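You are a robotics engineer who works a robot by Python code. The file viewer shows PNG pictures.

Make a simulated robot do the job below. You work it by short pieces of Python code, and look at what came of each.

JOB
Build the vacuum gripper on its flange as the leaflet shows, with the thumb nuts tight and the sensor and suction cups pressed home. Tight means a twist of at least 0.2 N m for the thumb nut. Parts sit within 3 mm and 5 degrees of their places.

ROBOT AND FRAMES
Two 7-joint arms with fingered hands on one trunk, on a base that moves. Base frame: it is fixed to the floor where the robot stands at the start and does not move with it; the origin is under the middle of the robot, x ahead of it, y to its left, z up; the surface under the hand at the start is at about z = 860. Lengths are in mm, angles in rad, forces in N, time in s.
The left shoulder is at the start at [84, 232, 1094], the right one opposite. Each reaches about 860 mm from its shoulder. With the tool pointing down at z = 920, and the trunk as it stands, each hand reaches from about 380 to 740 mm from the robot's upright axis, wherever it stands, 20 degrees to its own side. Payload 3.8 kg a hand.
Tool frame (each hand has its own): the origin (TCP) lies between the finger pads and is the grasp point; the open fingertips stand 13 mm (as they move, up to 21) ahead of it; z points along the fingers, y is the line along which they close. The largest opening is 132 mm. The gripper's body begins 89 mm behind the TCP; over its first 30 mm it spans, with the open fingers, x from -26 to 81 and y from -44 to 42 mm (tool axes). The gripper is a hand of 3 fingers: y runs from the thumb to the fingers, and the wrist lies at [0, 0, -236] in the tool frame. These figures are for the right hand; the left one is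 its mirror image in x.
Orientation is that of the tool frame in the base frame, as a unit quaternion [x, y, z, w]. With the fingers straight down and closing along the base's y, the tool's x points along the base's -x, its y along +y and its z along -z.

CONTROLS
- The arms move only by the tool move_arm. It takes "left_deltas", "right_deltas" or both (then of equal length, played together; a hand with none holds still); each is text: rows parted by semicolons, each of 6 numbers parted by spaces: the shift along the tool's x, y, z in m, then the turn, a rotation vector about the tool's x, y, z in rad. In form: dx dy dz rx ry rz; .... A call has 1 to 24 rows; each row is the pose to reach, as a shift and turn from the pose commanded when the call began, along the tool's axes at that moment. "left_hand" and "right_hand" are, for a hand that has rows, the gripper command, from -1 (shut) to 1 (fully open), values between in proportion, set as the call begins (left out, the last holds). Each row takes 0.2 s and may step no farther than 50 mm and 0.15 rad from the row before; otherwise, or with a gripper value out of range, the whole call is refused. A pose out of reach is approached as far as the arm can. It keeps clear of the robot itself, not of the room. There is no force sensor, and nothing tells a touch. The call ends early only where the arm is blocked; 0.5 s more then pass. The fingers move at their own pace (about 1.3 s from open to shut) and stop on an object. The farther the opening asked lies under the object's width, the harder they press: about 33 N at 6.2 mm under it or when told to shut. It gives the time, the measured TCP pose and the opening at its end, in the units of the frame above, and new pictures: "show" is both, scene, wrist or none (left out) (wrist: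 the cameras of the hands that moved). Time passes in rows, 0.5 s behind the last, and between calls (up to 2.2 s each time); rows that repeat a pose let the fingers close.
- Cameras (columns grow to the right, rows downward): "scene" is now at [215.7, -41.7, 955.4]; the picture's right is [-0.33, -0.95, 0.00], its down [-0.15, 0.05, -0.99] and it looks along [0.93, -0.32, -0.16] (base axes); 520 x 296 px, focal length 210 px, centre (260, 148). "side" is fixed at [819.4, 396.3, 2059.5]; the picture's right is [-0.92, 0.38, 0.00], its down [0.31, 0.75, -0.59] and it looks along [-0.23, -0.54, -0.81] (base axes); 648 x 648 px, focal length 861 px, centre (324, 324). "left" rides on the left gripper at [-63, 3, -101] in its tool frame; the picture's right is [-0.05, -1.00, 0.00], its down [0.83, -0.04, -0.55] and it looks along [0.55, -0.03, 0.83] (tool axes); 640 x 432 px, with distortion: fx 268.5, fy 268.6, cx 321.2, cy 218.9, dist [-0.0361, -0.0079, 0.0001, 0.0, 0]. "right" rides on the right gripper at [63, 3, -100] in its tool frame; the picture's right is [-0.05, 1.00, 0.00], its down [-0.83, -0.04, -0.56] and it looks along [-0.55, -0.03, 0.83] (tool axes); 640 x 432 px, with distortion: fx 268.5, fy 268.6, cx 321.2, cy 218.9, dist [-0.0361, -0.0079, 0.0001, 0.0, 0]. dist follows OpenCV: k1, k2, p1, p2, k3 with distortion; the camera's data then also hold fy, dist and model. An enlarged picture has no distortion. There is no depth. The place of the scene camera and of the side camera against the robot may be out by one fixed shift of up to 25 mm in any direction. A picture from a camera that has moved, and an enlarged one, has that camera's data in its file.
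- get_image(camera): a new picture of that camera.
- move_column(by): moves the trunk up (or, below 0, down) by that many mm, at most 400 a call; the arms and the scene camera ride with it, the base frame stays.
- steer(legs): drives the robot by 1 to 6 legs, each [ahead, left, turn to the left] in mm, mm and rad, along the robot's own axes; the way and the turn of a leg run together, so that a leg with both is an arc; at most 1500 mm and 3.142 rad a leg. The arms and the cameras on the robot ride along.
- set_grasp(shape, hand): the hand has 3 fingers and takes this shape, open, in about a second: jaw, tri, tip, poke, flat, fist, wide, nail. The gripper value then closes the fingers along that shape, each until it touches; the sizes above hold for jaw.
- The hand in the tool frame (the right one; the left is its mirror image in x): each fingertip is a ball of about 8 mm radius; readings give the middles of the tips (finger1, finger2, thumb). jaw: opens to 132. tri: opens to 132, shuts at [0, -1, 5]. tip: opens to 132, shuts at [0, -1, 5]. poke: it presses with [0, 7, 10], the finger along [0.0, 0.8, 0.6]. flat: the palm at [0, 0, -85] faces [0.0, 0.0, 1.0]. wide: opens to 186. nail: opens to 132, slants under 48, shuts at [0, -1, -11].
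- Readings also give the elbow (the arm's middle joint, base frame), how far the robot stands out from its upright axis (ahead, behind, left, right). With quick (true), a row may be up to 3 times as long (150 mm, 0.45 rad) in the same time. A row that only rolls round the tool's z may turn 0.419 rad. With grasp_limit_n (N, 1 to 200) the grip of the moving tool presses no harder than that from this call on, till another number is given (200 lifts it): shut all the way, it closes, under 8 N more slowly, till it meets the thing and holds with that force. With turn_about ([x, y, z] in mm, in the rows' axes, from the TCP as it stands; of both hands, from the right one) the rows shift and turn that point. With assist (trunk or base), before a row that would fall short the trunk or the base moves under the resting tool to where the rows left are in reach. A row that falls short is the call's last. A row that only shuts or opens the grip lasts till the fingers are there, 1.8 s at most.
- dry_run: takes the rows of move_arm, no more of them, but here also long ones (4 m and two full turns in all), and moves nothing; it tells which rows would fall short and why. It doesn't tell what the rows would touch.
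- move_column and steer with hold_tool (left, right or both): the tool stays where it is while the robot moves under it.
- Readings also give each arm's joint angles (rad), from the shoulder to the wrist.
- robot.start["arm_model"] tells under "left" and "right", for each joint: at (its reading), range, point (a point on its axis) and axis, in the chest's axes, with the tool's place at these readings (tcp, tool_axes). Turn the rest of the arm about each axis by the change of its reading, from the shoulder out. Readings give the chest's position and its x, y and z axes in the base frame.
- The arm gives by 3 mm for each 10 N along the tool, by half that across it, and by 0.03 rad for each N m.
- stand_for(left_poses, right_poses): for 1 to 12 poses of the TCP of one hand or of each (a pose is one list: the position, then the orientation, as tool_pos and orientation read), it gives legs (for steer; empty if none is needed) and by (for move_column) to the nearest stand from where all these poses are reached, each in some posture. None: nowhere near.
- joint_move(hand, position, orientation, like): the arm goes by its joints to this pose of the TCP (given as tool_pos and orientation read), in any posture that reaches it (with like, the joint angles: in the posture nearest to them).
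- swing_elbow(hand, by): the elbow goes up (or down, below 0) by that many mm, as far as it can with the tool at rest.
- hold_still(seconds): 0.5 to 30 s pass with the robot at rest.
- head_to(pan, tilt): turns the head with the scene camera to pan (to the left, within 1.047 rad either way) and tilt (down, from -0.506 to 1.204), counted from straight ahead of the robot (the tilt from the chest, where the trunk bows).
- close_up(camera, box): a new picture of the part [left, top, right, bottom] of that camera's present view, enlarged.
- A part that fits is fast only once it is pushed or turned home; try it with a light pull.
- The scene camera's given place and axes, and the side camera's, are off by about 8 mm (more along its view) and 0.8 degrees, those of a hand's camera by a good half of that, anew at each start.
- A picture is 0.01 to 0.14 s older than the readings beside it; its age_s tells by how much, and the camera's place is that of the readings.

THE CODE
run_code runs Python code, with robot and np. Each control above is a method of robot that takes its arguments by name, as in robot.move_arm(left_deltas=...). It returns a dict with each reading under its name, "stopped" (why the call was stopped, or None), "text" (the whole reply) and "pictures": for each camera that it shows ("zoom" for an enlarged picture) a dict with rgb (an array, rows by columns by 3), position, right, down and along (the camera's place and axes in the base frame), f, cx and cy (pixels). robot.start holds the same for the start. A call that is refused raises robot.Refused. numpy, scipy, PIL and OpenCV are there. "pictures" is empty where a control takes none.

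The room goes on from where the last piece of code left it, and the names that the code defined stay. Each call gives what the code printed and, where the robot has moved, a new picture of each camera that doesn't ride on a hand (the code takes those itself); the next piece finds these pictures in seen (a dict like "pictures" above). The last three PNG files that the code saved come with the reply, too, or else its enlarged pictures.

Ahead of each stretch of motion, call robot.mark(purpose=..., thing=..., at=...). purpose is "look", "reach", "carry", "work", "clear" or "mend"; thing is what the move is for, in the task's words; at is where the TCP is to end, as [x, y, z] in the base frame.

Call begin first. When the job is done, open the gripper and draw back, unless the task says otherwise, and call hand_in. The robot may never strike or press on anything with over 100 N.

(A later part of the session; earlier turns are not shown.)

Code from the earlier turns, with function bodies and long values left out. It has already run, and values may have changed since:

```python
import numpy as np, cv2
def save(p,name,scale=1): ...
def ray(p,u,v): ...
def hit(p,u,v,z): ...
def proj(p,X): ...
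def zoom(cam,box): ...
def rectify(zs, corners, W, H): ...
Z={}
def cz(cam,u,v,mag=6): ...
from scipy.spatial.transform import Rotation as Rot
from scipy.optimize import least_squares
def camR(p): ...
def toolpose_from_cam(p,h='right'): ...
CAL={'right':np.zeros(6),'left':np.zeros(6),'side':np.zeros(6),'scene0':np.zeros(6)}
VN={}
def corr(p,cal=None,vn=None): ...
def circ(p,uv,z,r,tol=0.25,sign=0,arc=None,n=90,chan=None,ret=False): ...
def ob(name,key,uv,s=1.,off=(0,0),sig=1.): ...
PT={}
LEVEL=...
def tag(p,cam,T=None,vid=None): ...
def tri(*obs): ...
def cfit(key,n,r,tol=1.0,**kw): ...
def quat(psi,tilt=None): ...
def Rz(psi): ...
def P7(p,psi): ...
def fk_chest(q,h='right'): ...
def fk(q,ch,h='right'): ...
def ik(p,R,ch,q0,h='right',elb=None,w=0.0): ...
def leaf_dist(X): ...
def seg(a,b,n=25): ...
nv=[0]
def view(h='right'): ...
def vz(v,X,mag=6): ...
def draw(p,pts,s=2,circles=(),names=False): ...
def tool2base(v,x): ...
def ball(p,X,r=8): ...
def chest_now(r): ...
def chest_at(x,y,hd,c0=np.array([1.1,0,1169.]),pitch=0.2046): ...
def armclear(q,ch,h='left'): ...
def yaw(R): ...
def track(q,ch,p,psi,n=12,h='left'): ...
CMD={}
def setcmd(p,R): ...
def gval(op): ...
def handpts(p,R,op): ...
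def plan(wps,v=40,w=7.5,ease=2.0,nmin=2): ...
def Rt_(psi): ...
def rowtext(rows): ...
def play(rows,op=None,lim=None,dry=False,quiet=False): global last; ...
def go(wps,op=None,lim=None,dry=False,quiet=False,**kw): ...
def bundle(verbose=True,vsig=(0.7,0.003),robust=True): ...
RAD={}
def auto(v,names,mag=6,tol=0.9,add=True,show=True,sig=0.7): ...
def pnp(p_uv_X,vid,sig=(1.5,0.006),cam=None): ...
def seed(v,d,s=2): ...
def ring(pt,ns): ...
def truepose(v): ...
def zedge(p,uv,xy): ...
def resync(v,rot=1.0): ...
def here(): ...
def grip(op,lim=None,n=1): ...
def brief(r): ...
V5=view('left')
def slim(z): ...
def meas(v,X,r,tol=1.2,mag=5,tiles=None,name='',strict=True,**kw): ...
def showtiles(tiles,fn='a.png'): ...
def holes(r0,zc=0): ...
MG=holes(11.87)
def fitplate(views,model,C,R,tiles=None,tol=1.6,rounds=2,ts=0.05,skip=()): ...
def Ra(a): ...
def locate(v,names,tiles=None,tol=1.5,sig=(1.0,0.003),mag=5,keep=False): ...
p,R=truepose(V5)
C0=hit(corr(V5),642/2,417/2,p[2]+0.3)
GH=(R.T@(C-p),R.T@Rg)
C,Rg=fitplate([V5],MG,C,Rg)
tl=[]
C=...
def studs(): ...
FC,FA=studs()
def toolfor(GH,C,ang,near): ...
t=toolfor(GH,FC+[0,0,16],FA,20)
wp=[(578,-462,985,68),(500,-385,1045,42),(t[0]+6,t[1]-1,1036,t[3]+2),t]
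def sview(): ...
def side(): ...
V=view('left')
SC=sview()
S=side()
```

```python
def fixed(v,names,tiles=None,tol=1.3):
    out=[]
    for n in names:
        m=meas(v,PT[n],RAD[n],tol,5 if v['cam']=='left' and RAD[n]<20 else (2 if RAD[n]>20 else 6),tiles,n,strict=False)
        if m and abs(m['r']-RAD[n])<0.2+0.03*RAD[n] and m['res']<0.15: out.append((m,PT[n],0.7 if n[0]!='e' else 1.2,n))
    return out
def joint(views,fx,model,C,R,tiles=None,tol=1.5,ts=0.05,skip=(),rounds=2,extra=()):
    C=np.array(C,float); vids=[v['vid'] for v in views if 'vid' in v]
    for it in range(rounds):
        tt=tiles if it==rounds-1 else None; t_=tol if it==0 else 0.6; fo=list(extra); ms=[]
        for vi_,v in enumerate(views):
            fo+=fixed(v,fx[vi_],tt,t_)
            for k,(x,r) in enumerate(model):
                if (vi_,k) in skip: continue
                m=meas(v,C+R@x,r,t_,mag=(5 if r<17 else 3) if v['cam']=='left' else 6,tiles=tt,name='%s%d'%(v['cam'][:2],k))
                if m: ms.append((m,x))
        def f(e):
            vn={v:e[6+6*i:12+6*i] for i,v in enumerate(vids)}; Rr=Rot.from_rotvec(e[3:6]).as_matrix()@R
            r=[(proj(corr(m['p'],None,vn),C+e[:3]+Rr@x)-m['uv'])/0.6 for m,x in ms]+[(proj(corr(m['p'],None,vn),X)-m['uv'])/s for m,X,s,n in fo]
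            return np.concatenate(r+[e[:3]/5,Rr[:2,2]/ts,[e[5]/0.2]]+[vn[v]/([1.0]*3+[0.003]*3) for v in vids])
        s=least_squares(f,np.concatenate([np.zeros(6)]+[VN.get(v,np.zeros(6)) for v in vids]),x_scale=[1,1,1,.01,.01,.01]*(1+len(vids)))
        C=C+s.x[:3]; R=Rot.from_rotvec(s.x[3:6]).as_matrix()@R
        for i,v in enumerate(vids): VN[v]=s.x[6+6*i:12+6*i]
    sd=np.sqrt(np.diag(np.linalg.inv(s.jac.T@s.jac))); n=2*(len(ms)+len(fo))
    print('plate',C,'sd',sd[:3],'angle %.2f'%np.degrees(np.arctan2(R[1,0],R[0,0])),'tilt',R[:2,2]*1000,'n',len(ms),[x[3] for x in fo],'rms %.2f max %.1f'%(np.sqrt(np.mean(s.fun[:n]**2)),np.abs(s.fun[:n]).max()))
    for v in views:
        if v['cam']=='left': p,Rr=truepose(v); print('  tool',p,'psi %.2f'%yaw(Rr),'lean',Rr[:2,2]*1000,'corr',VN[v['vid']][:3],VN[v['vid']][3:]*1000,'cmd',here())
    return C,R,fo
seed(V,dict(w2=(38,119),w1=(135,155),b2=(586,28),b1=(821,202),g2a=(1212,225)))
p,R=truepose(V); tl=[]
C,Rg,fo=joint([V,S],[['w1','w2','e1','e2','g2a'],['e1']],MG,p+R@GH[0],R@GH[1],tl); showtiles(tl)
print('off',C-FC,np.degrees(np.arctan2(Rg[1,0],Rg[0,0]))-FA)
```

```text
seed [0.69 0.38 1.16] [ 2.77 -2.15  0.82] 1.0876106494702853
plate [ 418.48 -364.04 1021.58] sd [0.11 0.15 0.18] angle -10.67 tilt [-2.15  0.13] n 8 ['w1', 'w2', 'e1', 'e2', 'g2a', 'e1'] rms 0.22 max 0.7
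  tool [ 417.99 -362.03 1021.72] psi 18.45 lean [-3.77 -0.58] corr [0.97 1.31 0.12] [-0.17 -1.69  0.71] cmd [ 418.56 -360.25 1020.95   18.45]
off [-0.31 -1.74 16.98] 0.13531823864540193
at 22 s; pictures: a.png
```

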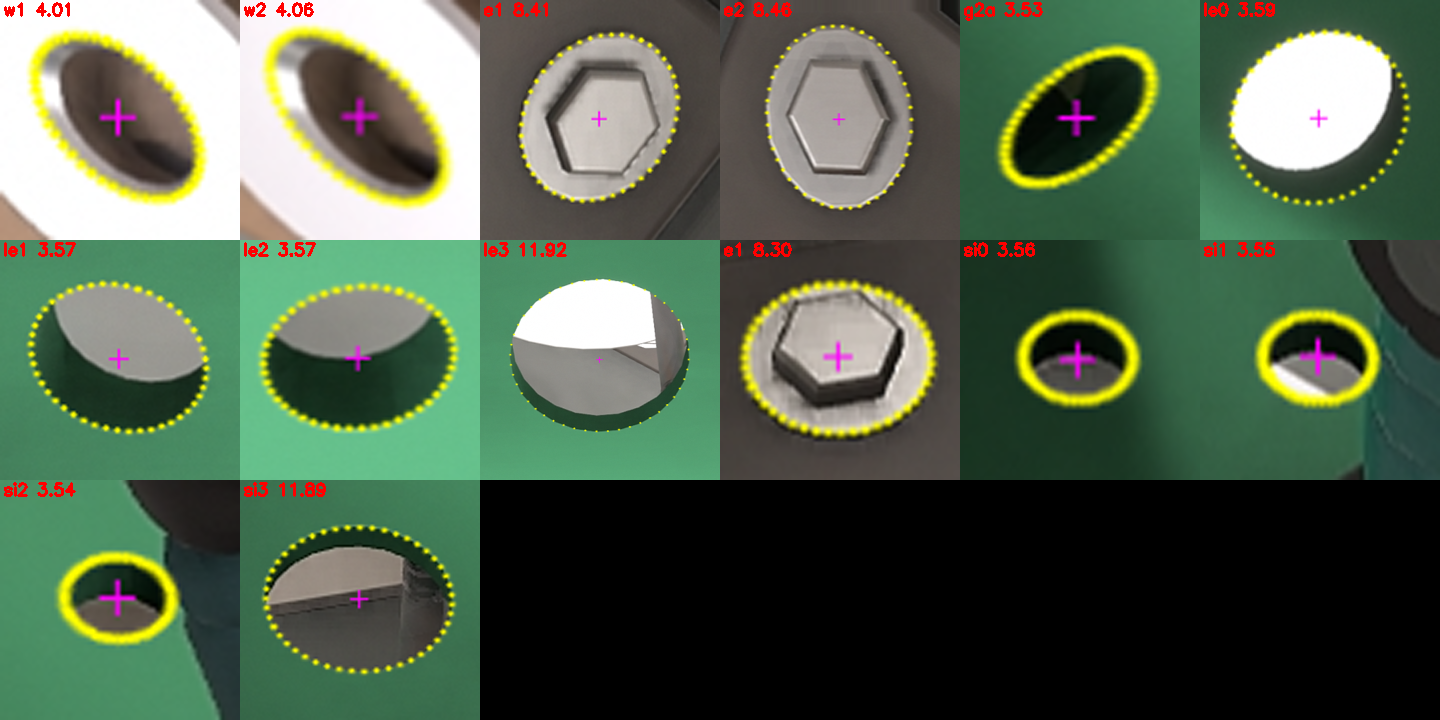

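```python
def keep(fo):
    for m,X,s,n in fo:
        if m['p']['cam']=='left': ob(n,m['p'],m['uv'],sig=s)
keep(fo)
def rel(dx=0,dy=0,dz=0,dpsi=0,**kw): return go(here()+[dx,dy,dz,dpsi],**kw)
def look_plate(model,GHx,fxh,skip=(),show=True):
    global V,S,C,Rg,fo
    V=view('left'); S=side(); p,R=truepose(V); tl=[]
    VN[V['vid']]=LASTVN.copy(); p,R=truepose(V)
    C,Rg,fo=joint([V,S],[fxh,[]],model,p+R@GHx[0],R@GHx[1],tl,tol=1.7,skip=skip,rounds=3)
    if show: showtiles(tl)
    da=(np.degrees(np.arctan2(Rg[1,0],Rg[0,0]))-FA+60)%120-60
    p,R=truepose(V); print('off',C-FC,'dang %.2f'%da,'in hand',R.T@(C-p)); return C-FC,da
LASTVN=np.zeros(6)
rel(0.3,1.7,-11,-0.1,v=6)
off,da=look_plate(MG,GH,['w1','w2','e1','e2','g2a'])
```

```text
t 23.5 pos [417.5, -360.2, 1010.5] cmd [ 418.9 -358.5 1009.9] psi 18.5/18.3 lean [0. 0.] open 81.7 tips [[-11.7, 48.1, 5.0], [12.1, 47.4, 4.9], [0.5, -53.9, 4.2]]
   q [ 1.71  1.71 -1.34  2.43 -1.29  1.44  0.25] elbow [367.9, -68.5, 1278.0] leaf 190  
plate [ 420.18 -361.71 1010.55] sd [0.11 0.14 0.17] angle -10.66 tilt [-4.28  0.05] n 8 ['w1', 'w2', 'e1', 'e2', 'g2a'] rms 0.23 max 0.8
  tool [ 419.68 -359.69 1010.67] psi 18.49 lean [-1.31 -1.26] corr [ 1.12  0.33 -0.43] [ 0.19 -0.13  0.23] cmd [ 418.86 -358.55 1009.95   18.35]
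off [1.39 0.6  5.96] dang 0.15 in hand [ 0.16 -2.08  0.11]
at 23 s; pictures: scene, side, a.png
```

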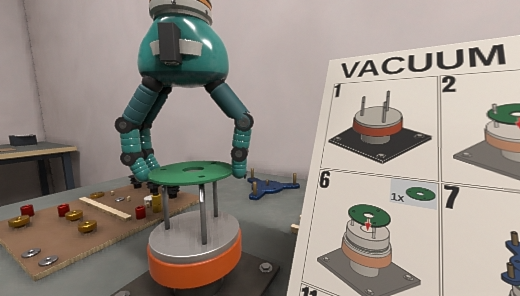

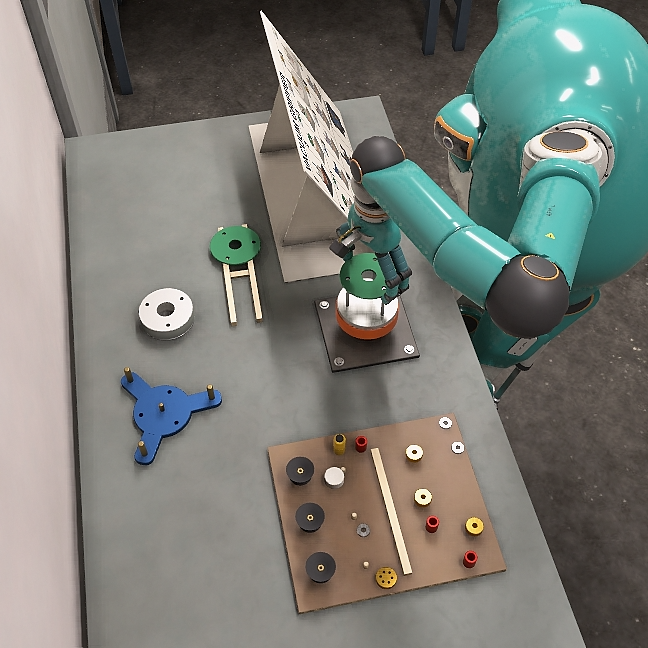

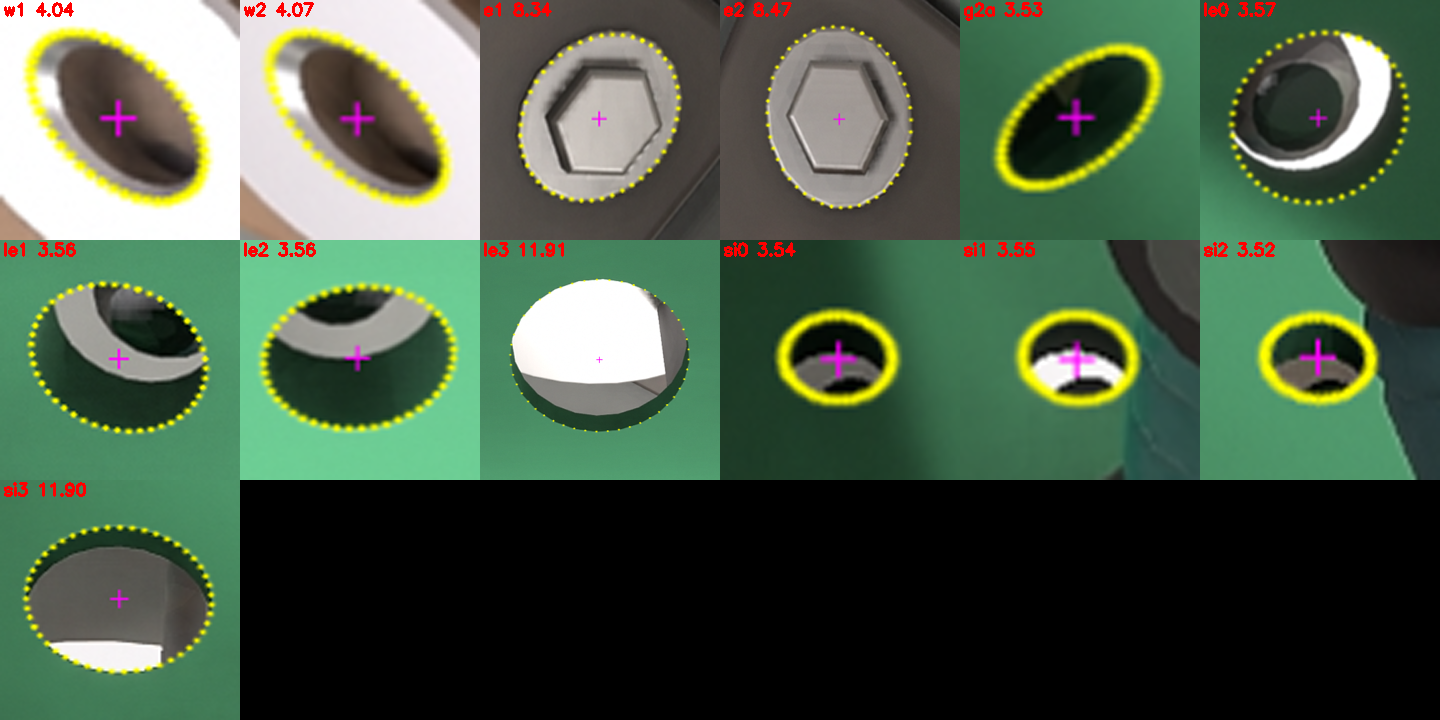

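```python
keep(fo); LASTVN=np.array([1.0,0.7,0,0,0,0])
h=here()
play([h+[-1.1,-0.45,-0.8,-0.1],h+[-1.2,-0.5,-2.5,-0.1],h+[-1.2,-0.5,-5,-0.1],h+[-1.2,-0.5,-8,-0.1]])
V=view('left'); S=side(); save(V,'a.png',2); save(vz(S,FC,6),'b.png',1.6); SC=sview(); save(vz(SC,FC+[0,0,-10],2.6),'c.png',2.4)
```

```text
t 24.6 pos [415.7, -361.6, 1004.4] cmd [ 417.7 -359.  1001.9] psi 17.9/18.2 lean [-2. -0.] open 82.0 tips [[-11.7, 48.1, 5.0], [12.1, 47.4, 4.9], [0.5, -53.9, 4.2]]
   q [ 1.69  1.7  -1.35  2.43 -1.32  1.42  0.25] elbow [371.1, -70.5, 1279.0] leaf 185
at 25 s; pictures: scene, side, a.png, b.png, c.png
```

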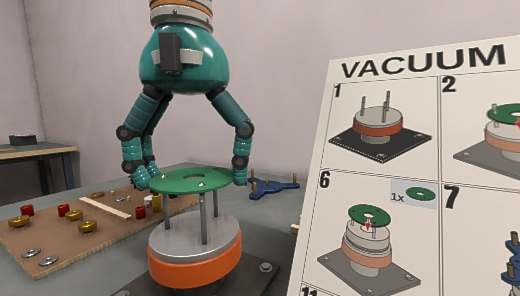

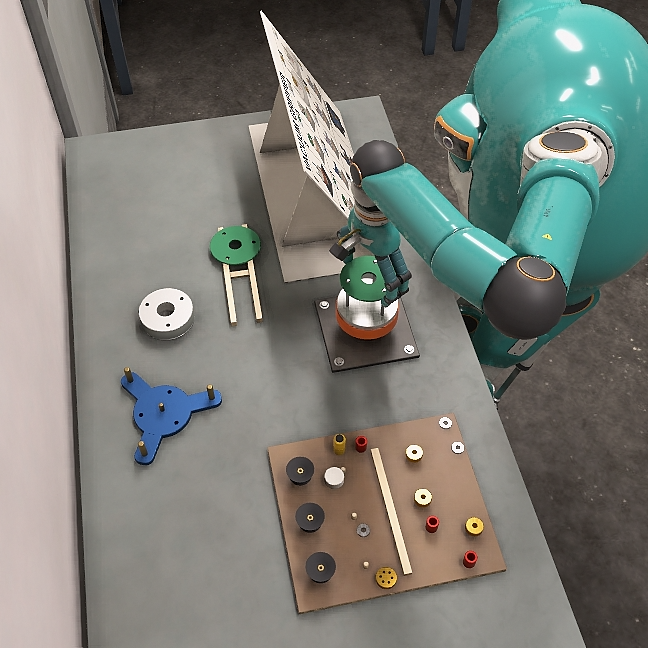

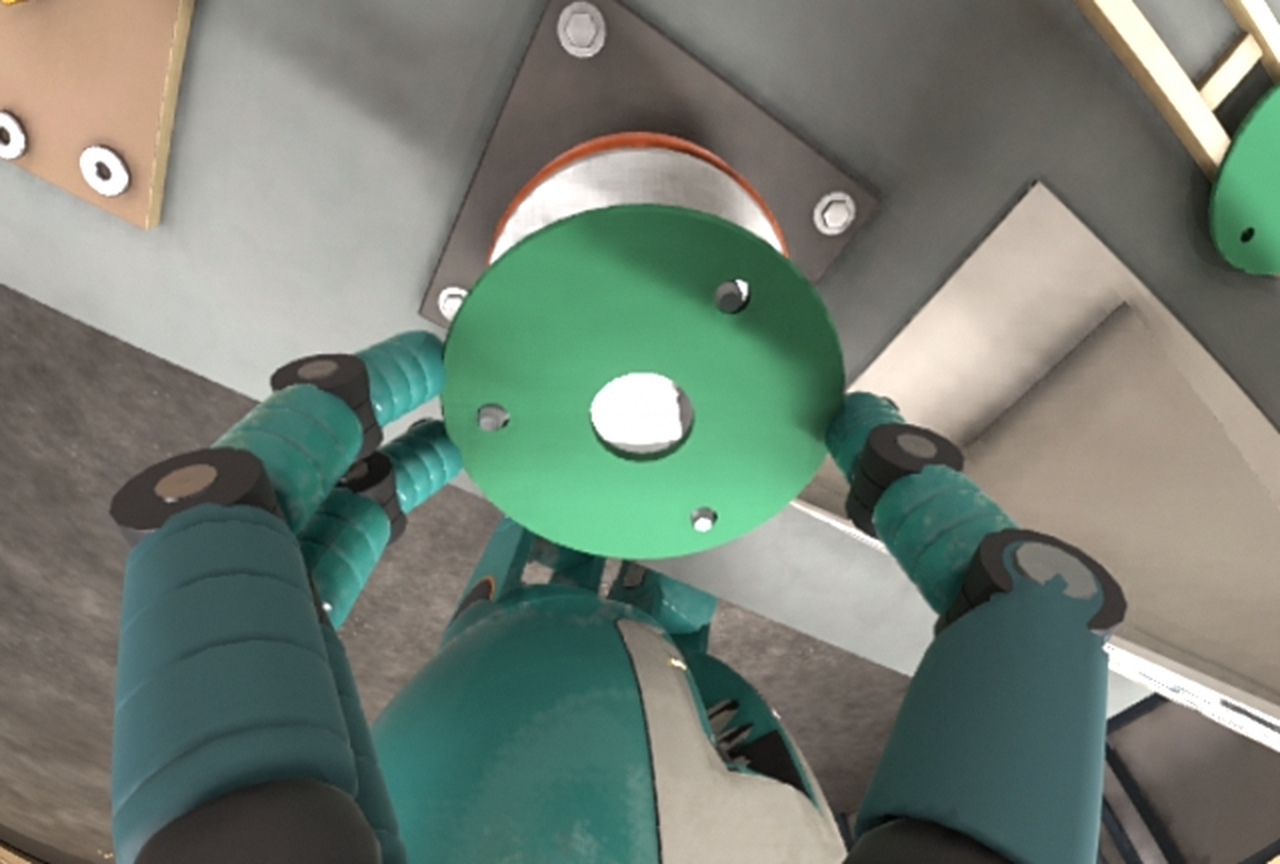

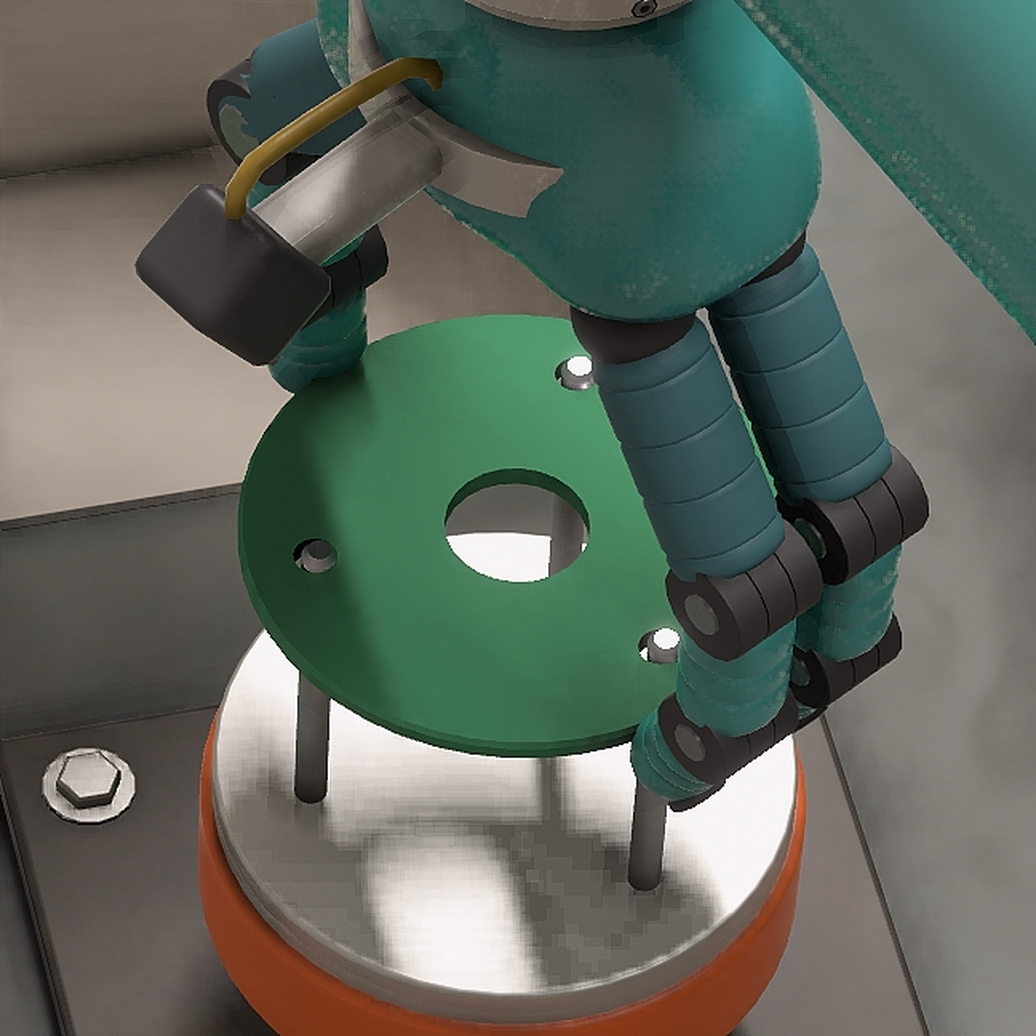

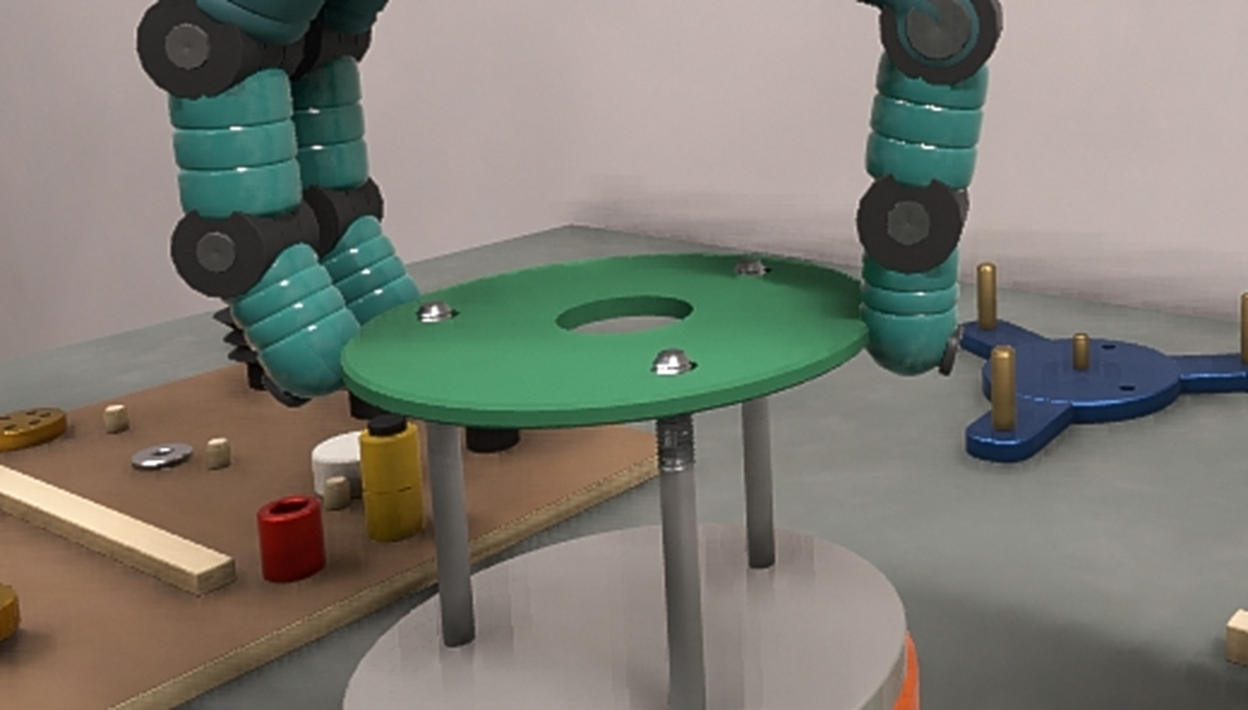

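```python
h=here(); tgt=[h[0]-0.3,h[1]-0.3,952.5,h[3]]
go(tgt,v=10,dry=True)
go(tgt,v=10)
V=view('left'); SC=sview(); save(vz(SC,FC+[0,0,-45],2.6),'c.png',2.4); save(V,'a.png',2)
```

```text
7 rows; hand to leaflet 68
every row is in reach
left fingertips at the last pose, as now bent (base frame): [[412.0, -311.0, 949.0], [390.0, -319.0, 949.0], [433.0, -412.0, 950.0]]
t 26.4 pos [415.6, -360.1, 952.8] cmd [ 417.4 -359.3  952.5] psi 17.9/18.2 lean [-4. -1.] open 81.9 tips [[-11.7, 48.1, 5.0], [12.1, 47.4, 4.9], [0.5, -53.9, 4.2]]
   q [ 1.57  1.66 -1.41  2.46 -1.48  1.32  0.29] elbow [380.6, -74.4, 1260.4] leaf 162
at 26 s; pictures: scene, side, c.png, a.png
```

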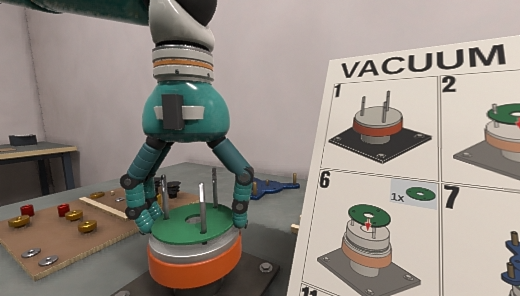

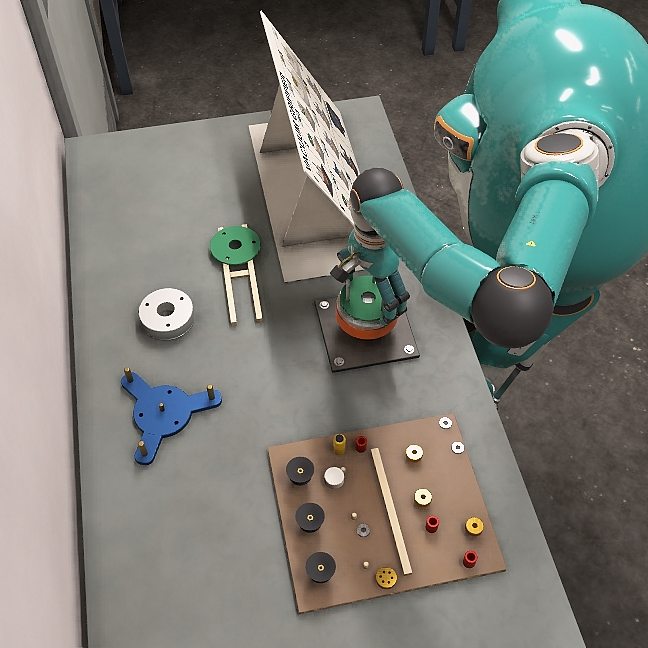

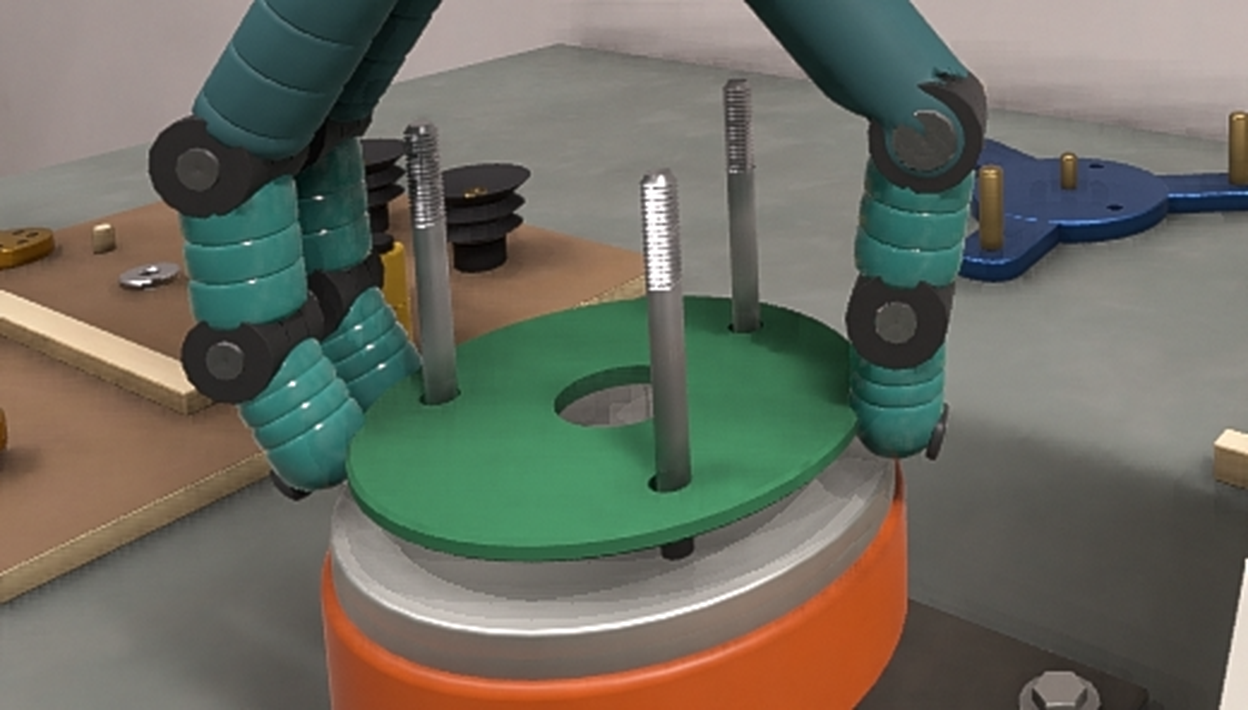

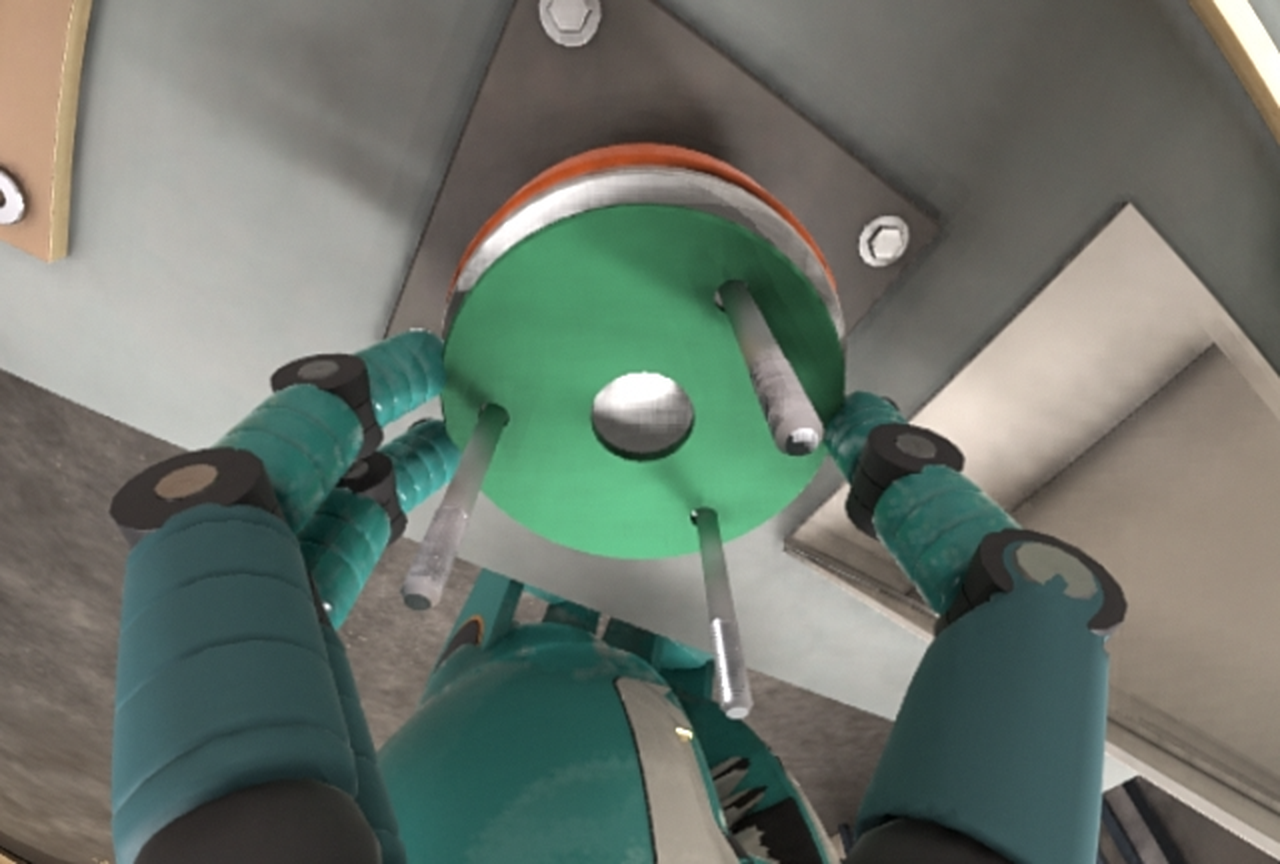

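```python
robot.mark(purpose='clear',thing='gasket',at=[419,-362,1035])
grip(108)
m=PT['m']; print(m)
robot.mark(purpose='reach',thing='grey body',at=[m[0],m[1],m[2]-8])
h=here()
wp=[(h[0]+1,h[1],1010,h[3]),(h[0]+25,h[1]-3,1040,h[3]-2),(600,-420,1020,5),(m[0]-8,m[1]+5,955,-7),(m[0],m[1],922,-8)]
go(wp,dry=True); print(plan(wp).round())
go(wp)
V=view('left'); save(draw(V,list(PT)),'a.png'); SC=sview(); save(vz(SC,FC+[0,0,-45],2.6),'c.png',2.4)
```

```text
t 27.8 pos [415.9, -360.0, 953.3] cmd [ 417.4 -359.3  952.5] psi 17.9/18.2 lean [-2. -0.] open 108.0 tips [[-12.6, 62.0, 5.9], [11.8, 61.1, 6.3], [-0.1, -63.6, 5.0]]
   q [ 1.57  1.66 -1.41  2.46 -1.48  1.32  0.29] elbow [378.3, -73.6, 1260.5] leaf 162  
[ 724.45 -513.39  889.35]
14 rows; hand to leaflet 54
every row is in reach
left fingertips at the last pose, as now bent (base frame): [[743.0, -455.0, 917.0], [720.0, -453.0, 917.0], [714.0, -577.0, 919.0]]
[[ 417. -359.  962.   18.]
 [ 418. -359.  991.   18.]
 [ 426. -360. 1028.   18.]
 [ 460. -366. 1039.   15.]
 [ 497. -377. 1036.   12.]
 [ 533. -391. 1032.   10.]
 [ 569. -405. 1026.    7.]
 [ 603. -422. 1019.    5.]
 [ 635. -442. 1010.    2.]
 [ 664. -465.  997.   -1.]
 [ 691. -487.  982.   -4.]
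 [ 715. -507.  959.   -7.]
 [ 723. -513.  932.   -8.]
 [ 724. -513.  922.   -8.]]
t 31.1 pos [723.0, -511.7, 921.9] cmd [ 724.5 -513.4  922. ] psi -7.9/-8.0 lean [-2.  0.] open 108.2 tips [[-12.6, 62.0, 5.9], [11.8, 61.1, 6.3], [-1.1, -64.9, 3.3]]
   q [ 1.66  0.73 -1.42  0.71 -1.43  1.47 -0.98] elbow [483.1, -336.5, 1185.0] leaf 148
at 31 s; pictures: scene, side, a.png, c.png
```

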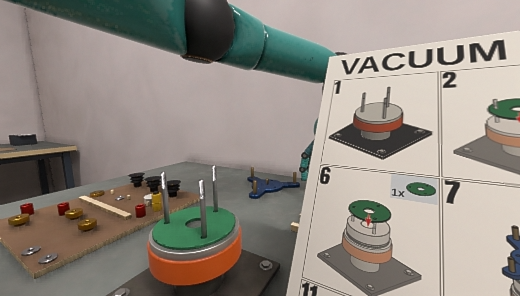

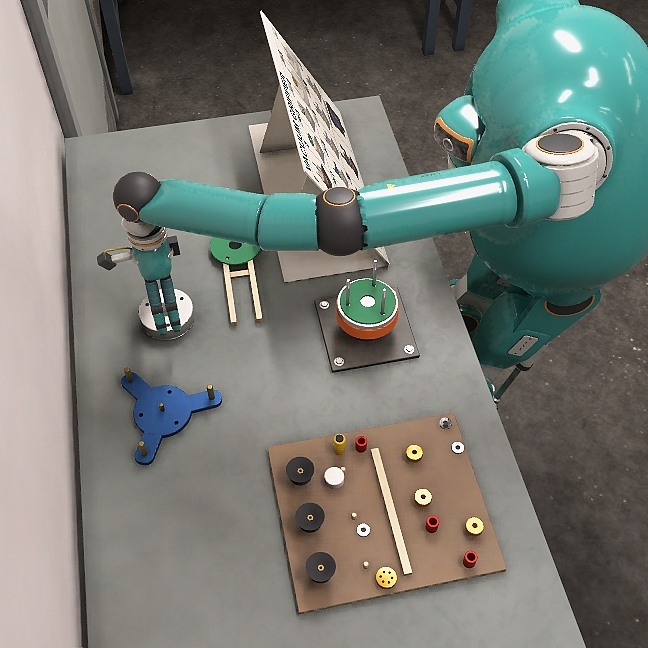

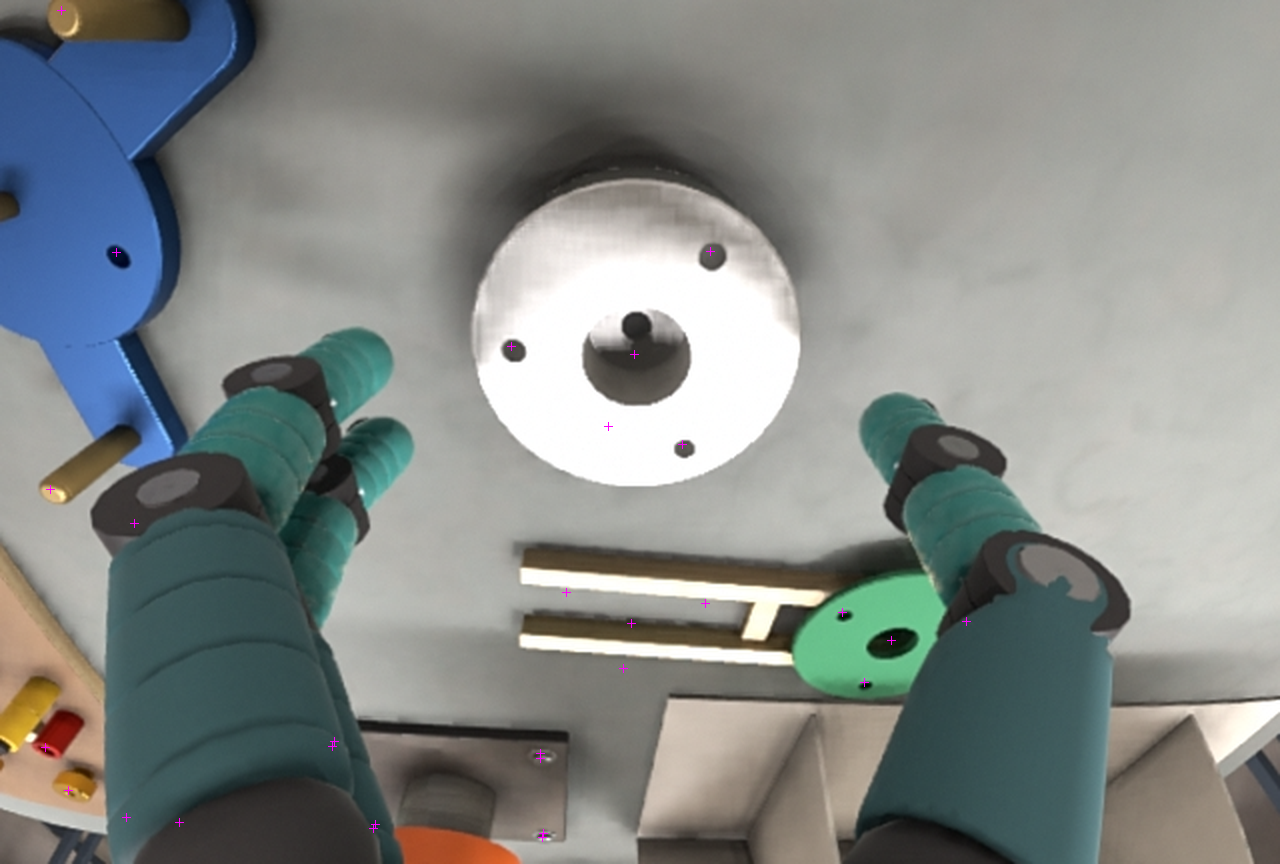

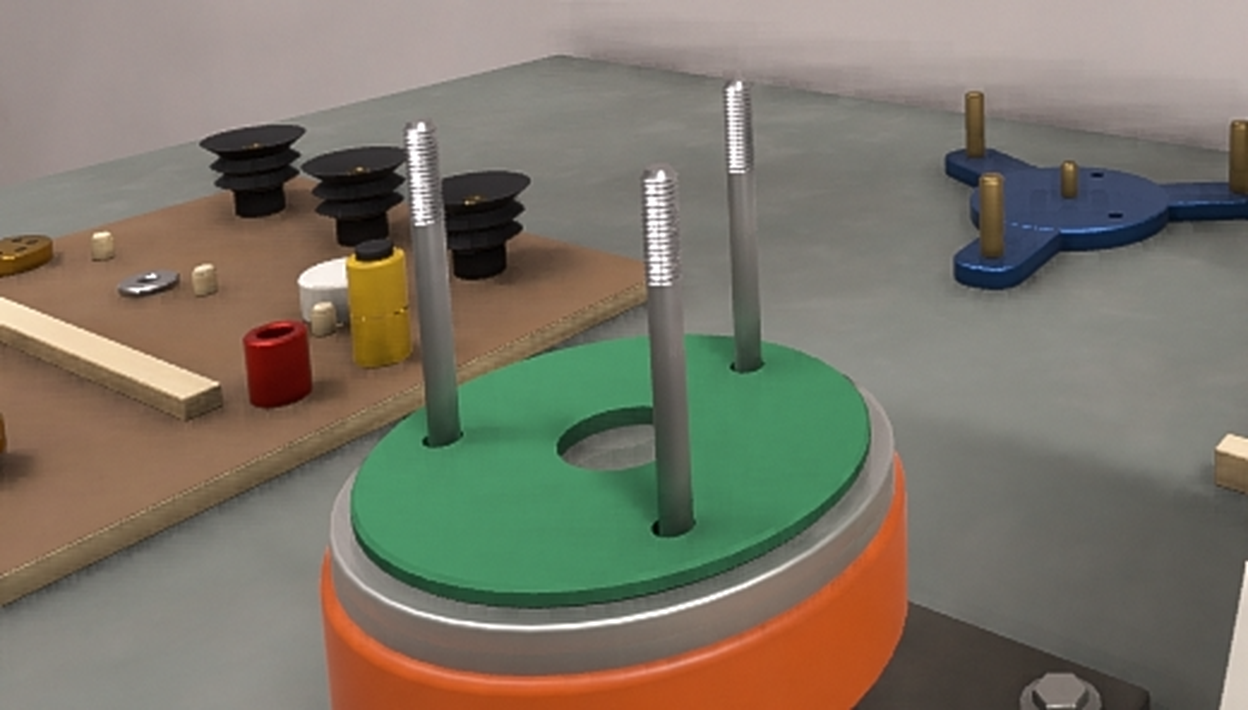

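```python
tl=[]; locate(V,['ma','mb','mc','m','ha','g2','g2c','g2a'],tl,keep=True,tol=1.7); bundle(False); print(CAL['left'][:3],np.degrees(CAL['left'][3:]))
FC,FA=studs(); print(FC,FA)
z=vz(V,PT['m'],4); uv,Cb,rr,res=circ(z,(320,150),866,4.5,2); print('bore floor hole',Cb,rr)
save(draw(z,[Cb,PT['m']]),'a.png')
resync(V,0.5)
m=PT['m']
go([(m[0],m[1]+1.0,900,-8),(m[0],m[1]+1.0,m[2]-8.5,-8)],v=16)
grip(0,lim=25)
robot.mark(purpose='carry',thing='grey body',at=[419,-362,962])
rel(-2,1,25,0,v=12)
V=view('left'); save(V,'b.png',2); S=side(); save(vz(S,m+[0,0,20],5),'c.png',1.6)
```

```text
located ['ma', 'mb', 'mc', 'm', 'ha', 'g2', 'g2c', 'g2a'] corr [ 1.2   0.54 -0.82] [ 0.31 -0.76 -0.86] rms 0.16 pos [ 724.84 -512.68  921.83] psi -8.03 lean [-1.96 -0.62]
[-2.82 -1.06 -2.46] [ 0.59 -0.19  0.23]
[ 417.84 -361.96 1004.71] -10.798947151547592
bore floor hole [ 723.7  -512.99  866.  ] 4.9121418034882165
resync [-0.81  0.18  0.06] [-0.53  0.85 -0.22]
t 32.3 pos [720.9, -512.5, 880.1] cmd [ 723.5 -512.   881. ] psi -7.8/-8.0 lean [-2.  0.] open 108.2 tips [[-12.6, 62.0, 5.9], [11.8, 61.1, 6.3], [-1.1, -64.9, 3.3]]
   q [ 1.6   0.69 -1.43  0.67 -1.44  1.41 -1.  ] elbow [480.4, -345.4, 1158.4] leaf 137  
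t 34.2 pos [721.0, -512.2, 880.6] cmd [ 723.5 -512.   881. ] psi -7.9/-8.0 lean [-2. -2.] open 82.7 tips [[-12.0, 50.3, 5.1], [12.3, 49.0, 5.2], [-0.5, -52.4, 3.8]]
   q [ 1.6   0.69 -1.43  0.67 -1.44  1.41 -1.  ] elbow [481.8, -344.5, 1162.0] leaf 137  
t 35.6 pos [720.0, -512.5, 907.5] cmd [ 721.5 -511.   906. ] psi -7.9/-8.0 lean [-2.  0.] open 81.8 tips [[-12.0, 50.3, 5.1], [12.3, 49.0, 5.2], [-0.5, -52.4, 3.8]]
   q [ 1.63  0.73 -1.42  0.72 -1.44  1.45 -0.97] elbow [479.7, -338.7, 1176.0] leaf 147
at 36 s; pictures: scene, side, a.png, b.png, c.png
```

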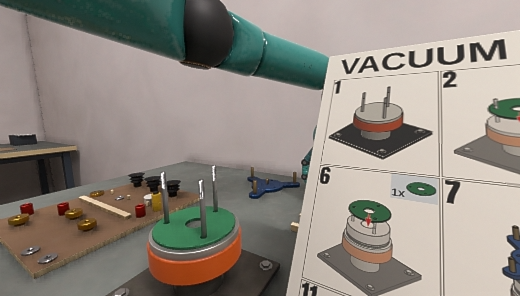

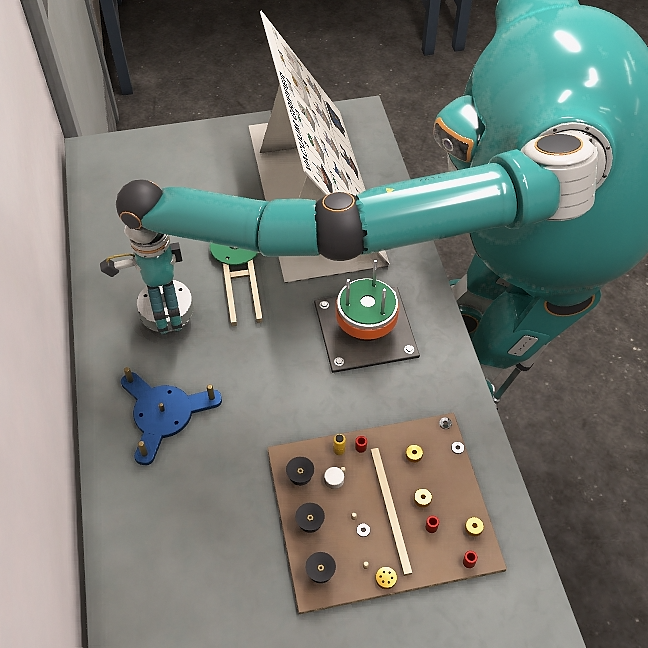

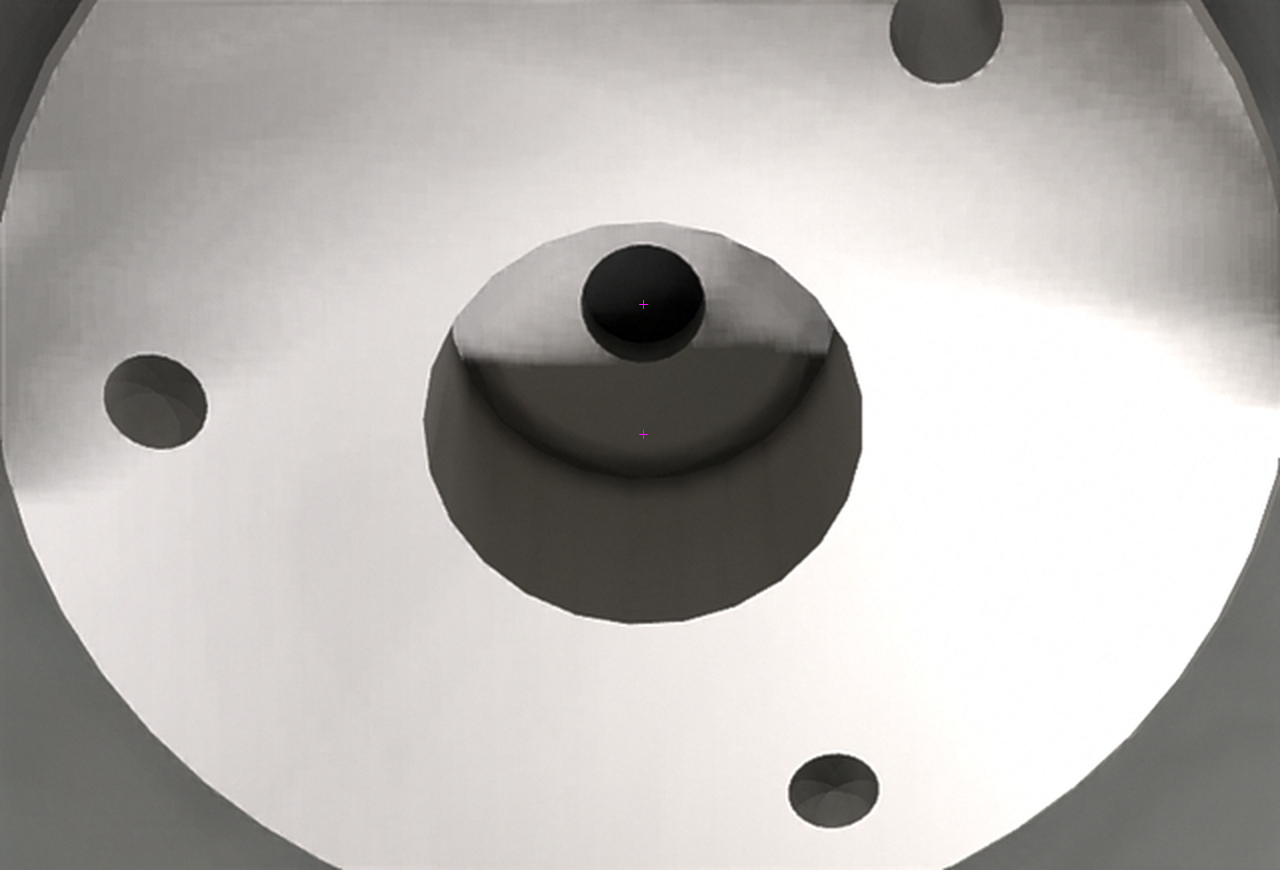

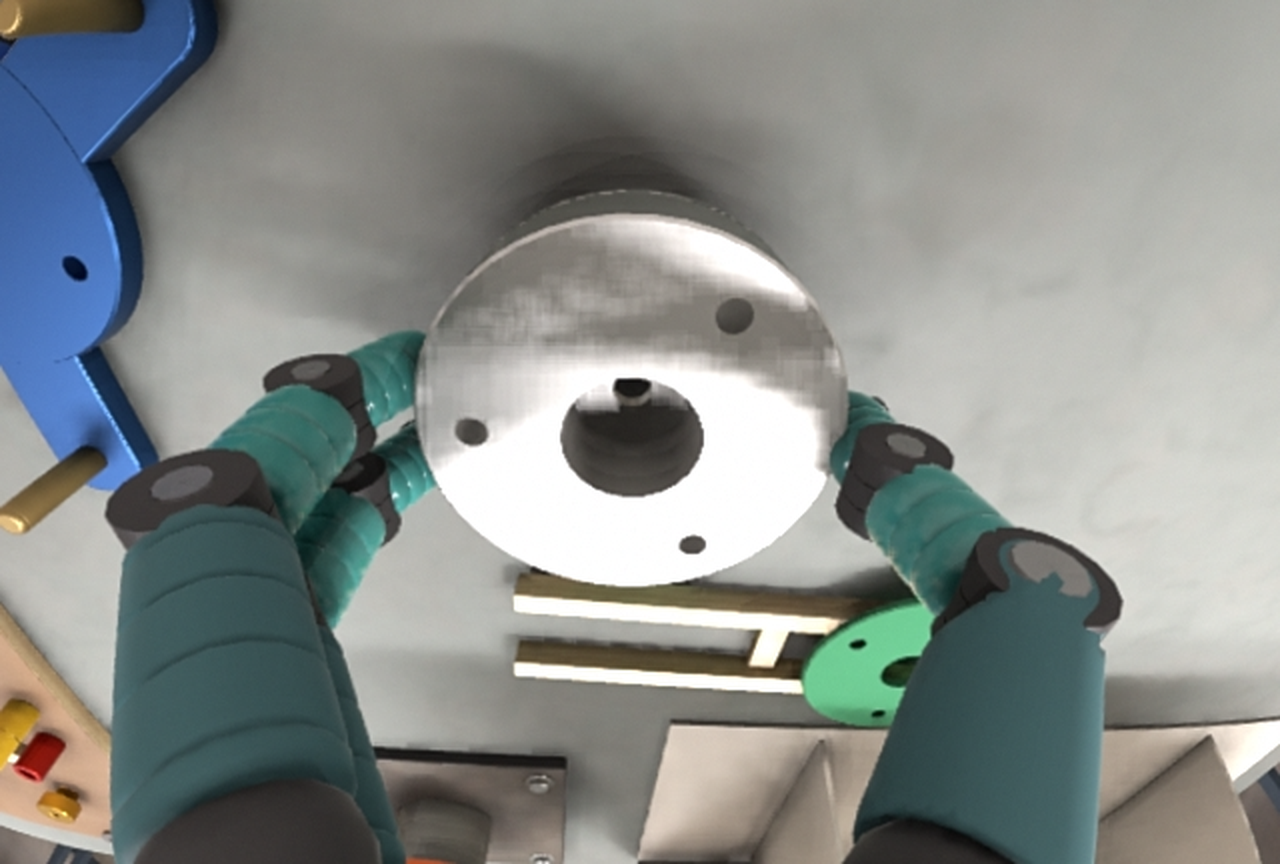

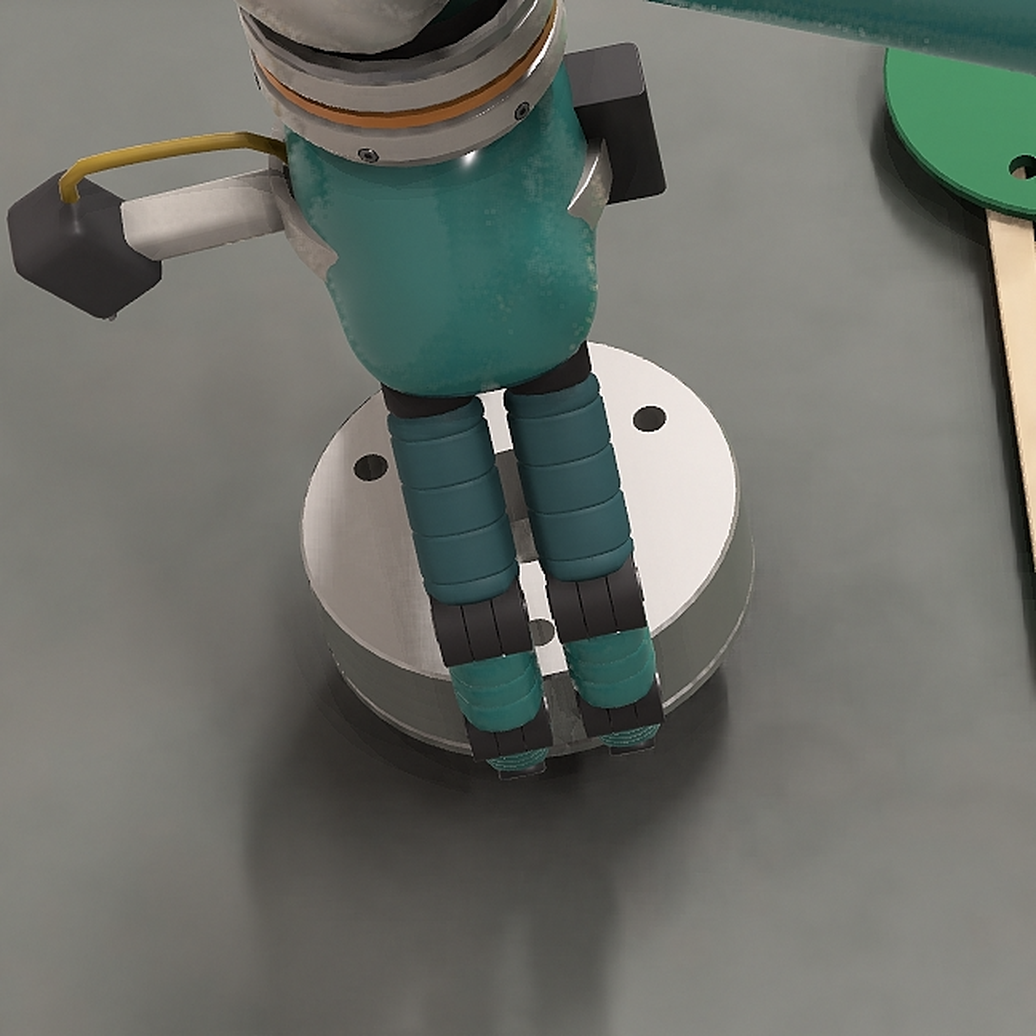

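```python
MB=holes(15.35)
tl=[]; p,R=truepose(V)
C,Rg,fo=joint([V,S],[['ha','g2c','g2a'],[]],MB,hit(corr(V),316,218.5,p[2]+8),Ra(80.1),tl,tol=1.7,rounds=3); showtiles(tl)
p,R=truepose(V); BH=(R.T@(C-p),R.T@Rg); print(BH[0],BH[1][:,2]*1000)
t=toolfor(BH,FC+[0,0,27+8],FA,20); print(t)
OFF=np.array([-0.3,1.3,-0.7,0])
wp=[(700,-495,965,-5),(590,-420,1040,6),(470,-370,1052,17),t+OFF+[3,0,10,0],t+OFF]
go(wp,dry=True)
```

```text
plate [ 722.51 -511.2   915.86] sd [0.09 0.21 0.18] angle 80.15 tilt [ 1.67 -2.34] n 6 ['ha', 'g2c', 'g2a'] rms 0.16 max 0.3
  tool [ 722.27 -512.44  906.77] psi -7.98 lean [-1.44 -2.81] corr [-0.62 -1.01 -0.64] [ 0.03 -0.83 -0.28] cmd [ 721.5  -510.97  905.99   -8.  ]
[-0.06  1.23 -9.1 ] [  -0.95   -5.07 -999.99]
[ 418.22 -363.13 1030.61   21.08]
13 rows; hand to leaflet 66
every row is in reach
left fingertips at the last pose, as now bent (base frame): [[411.0, -312.0, 1026.0], [389.0, -322.0, 1026.0], [436.0, -412.0, 1027.0]]
at 36 s; pictures: scene, side, a.png
```

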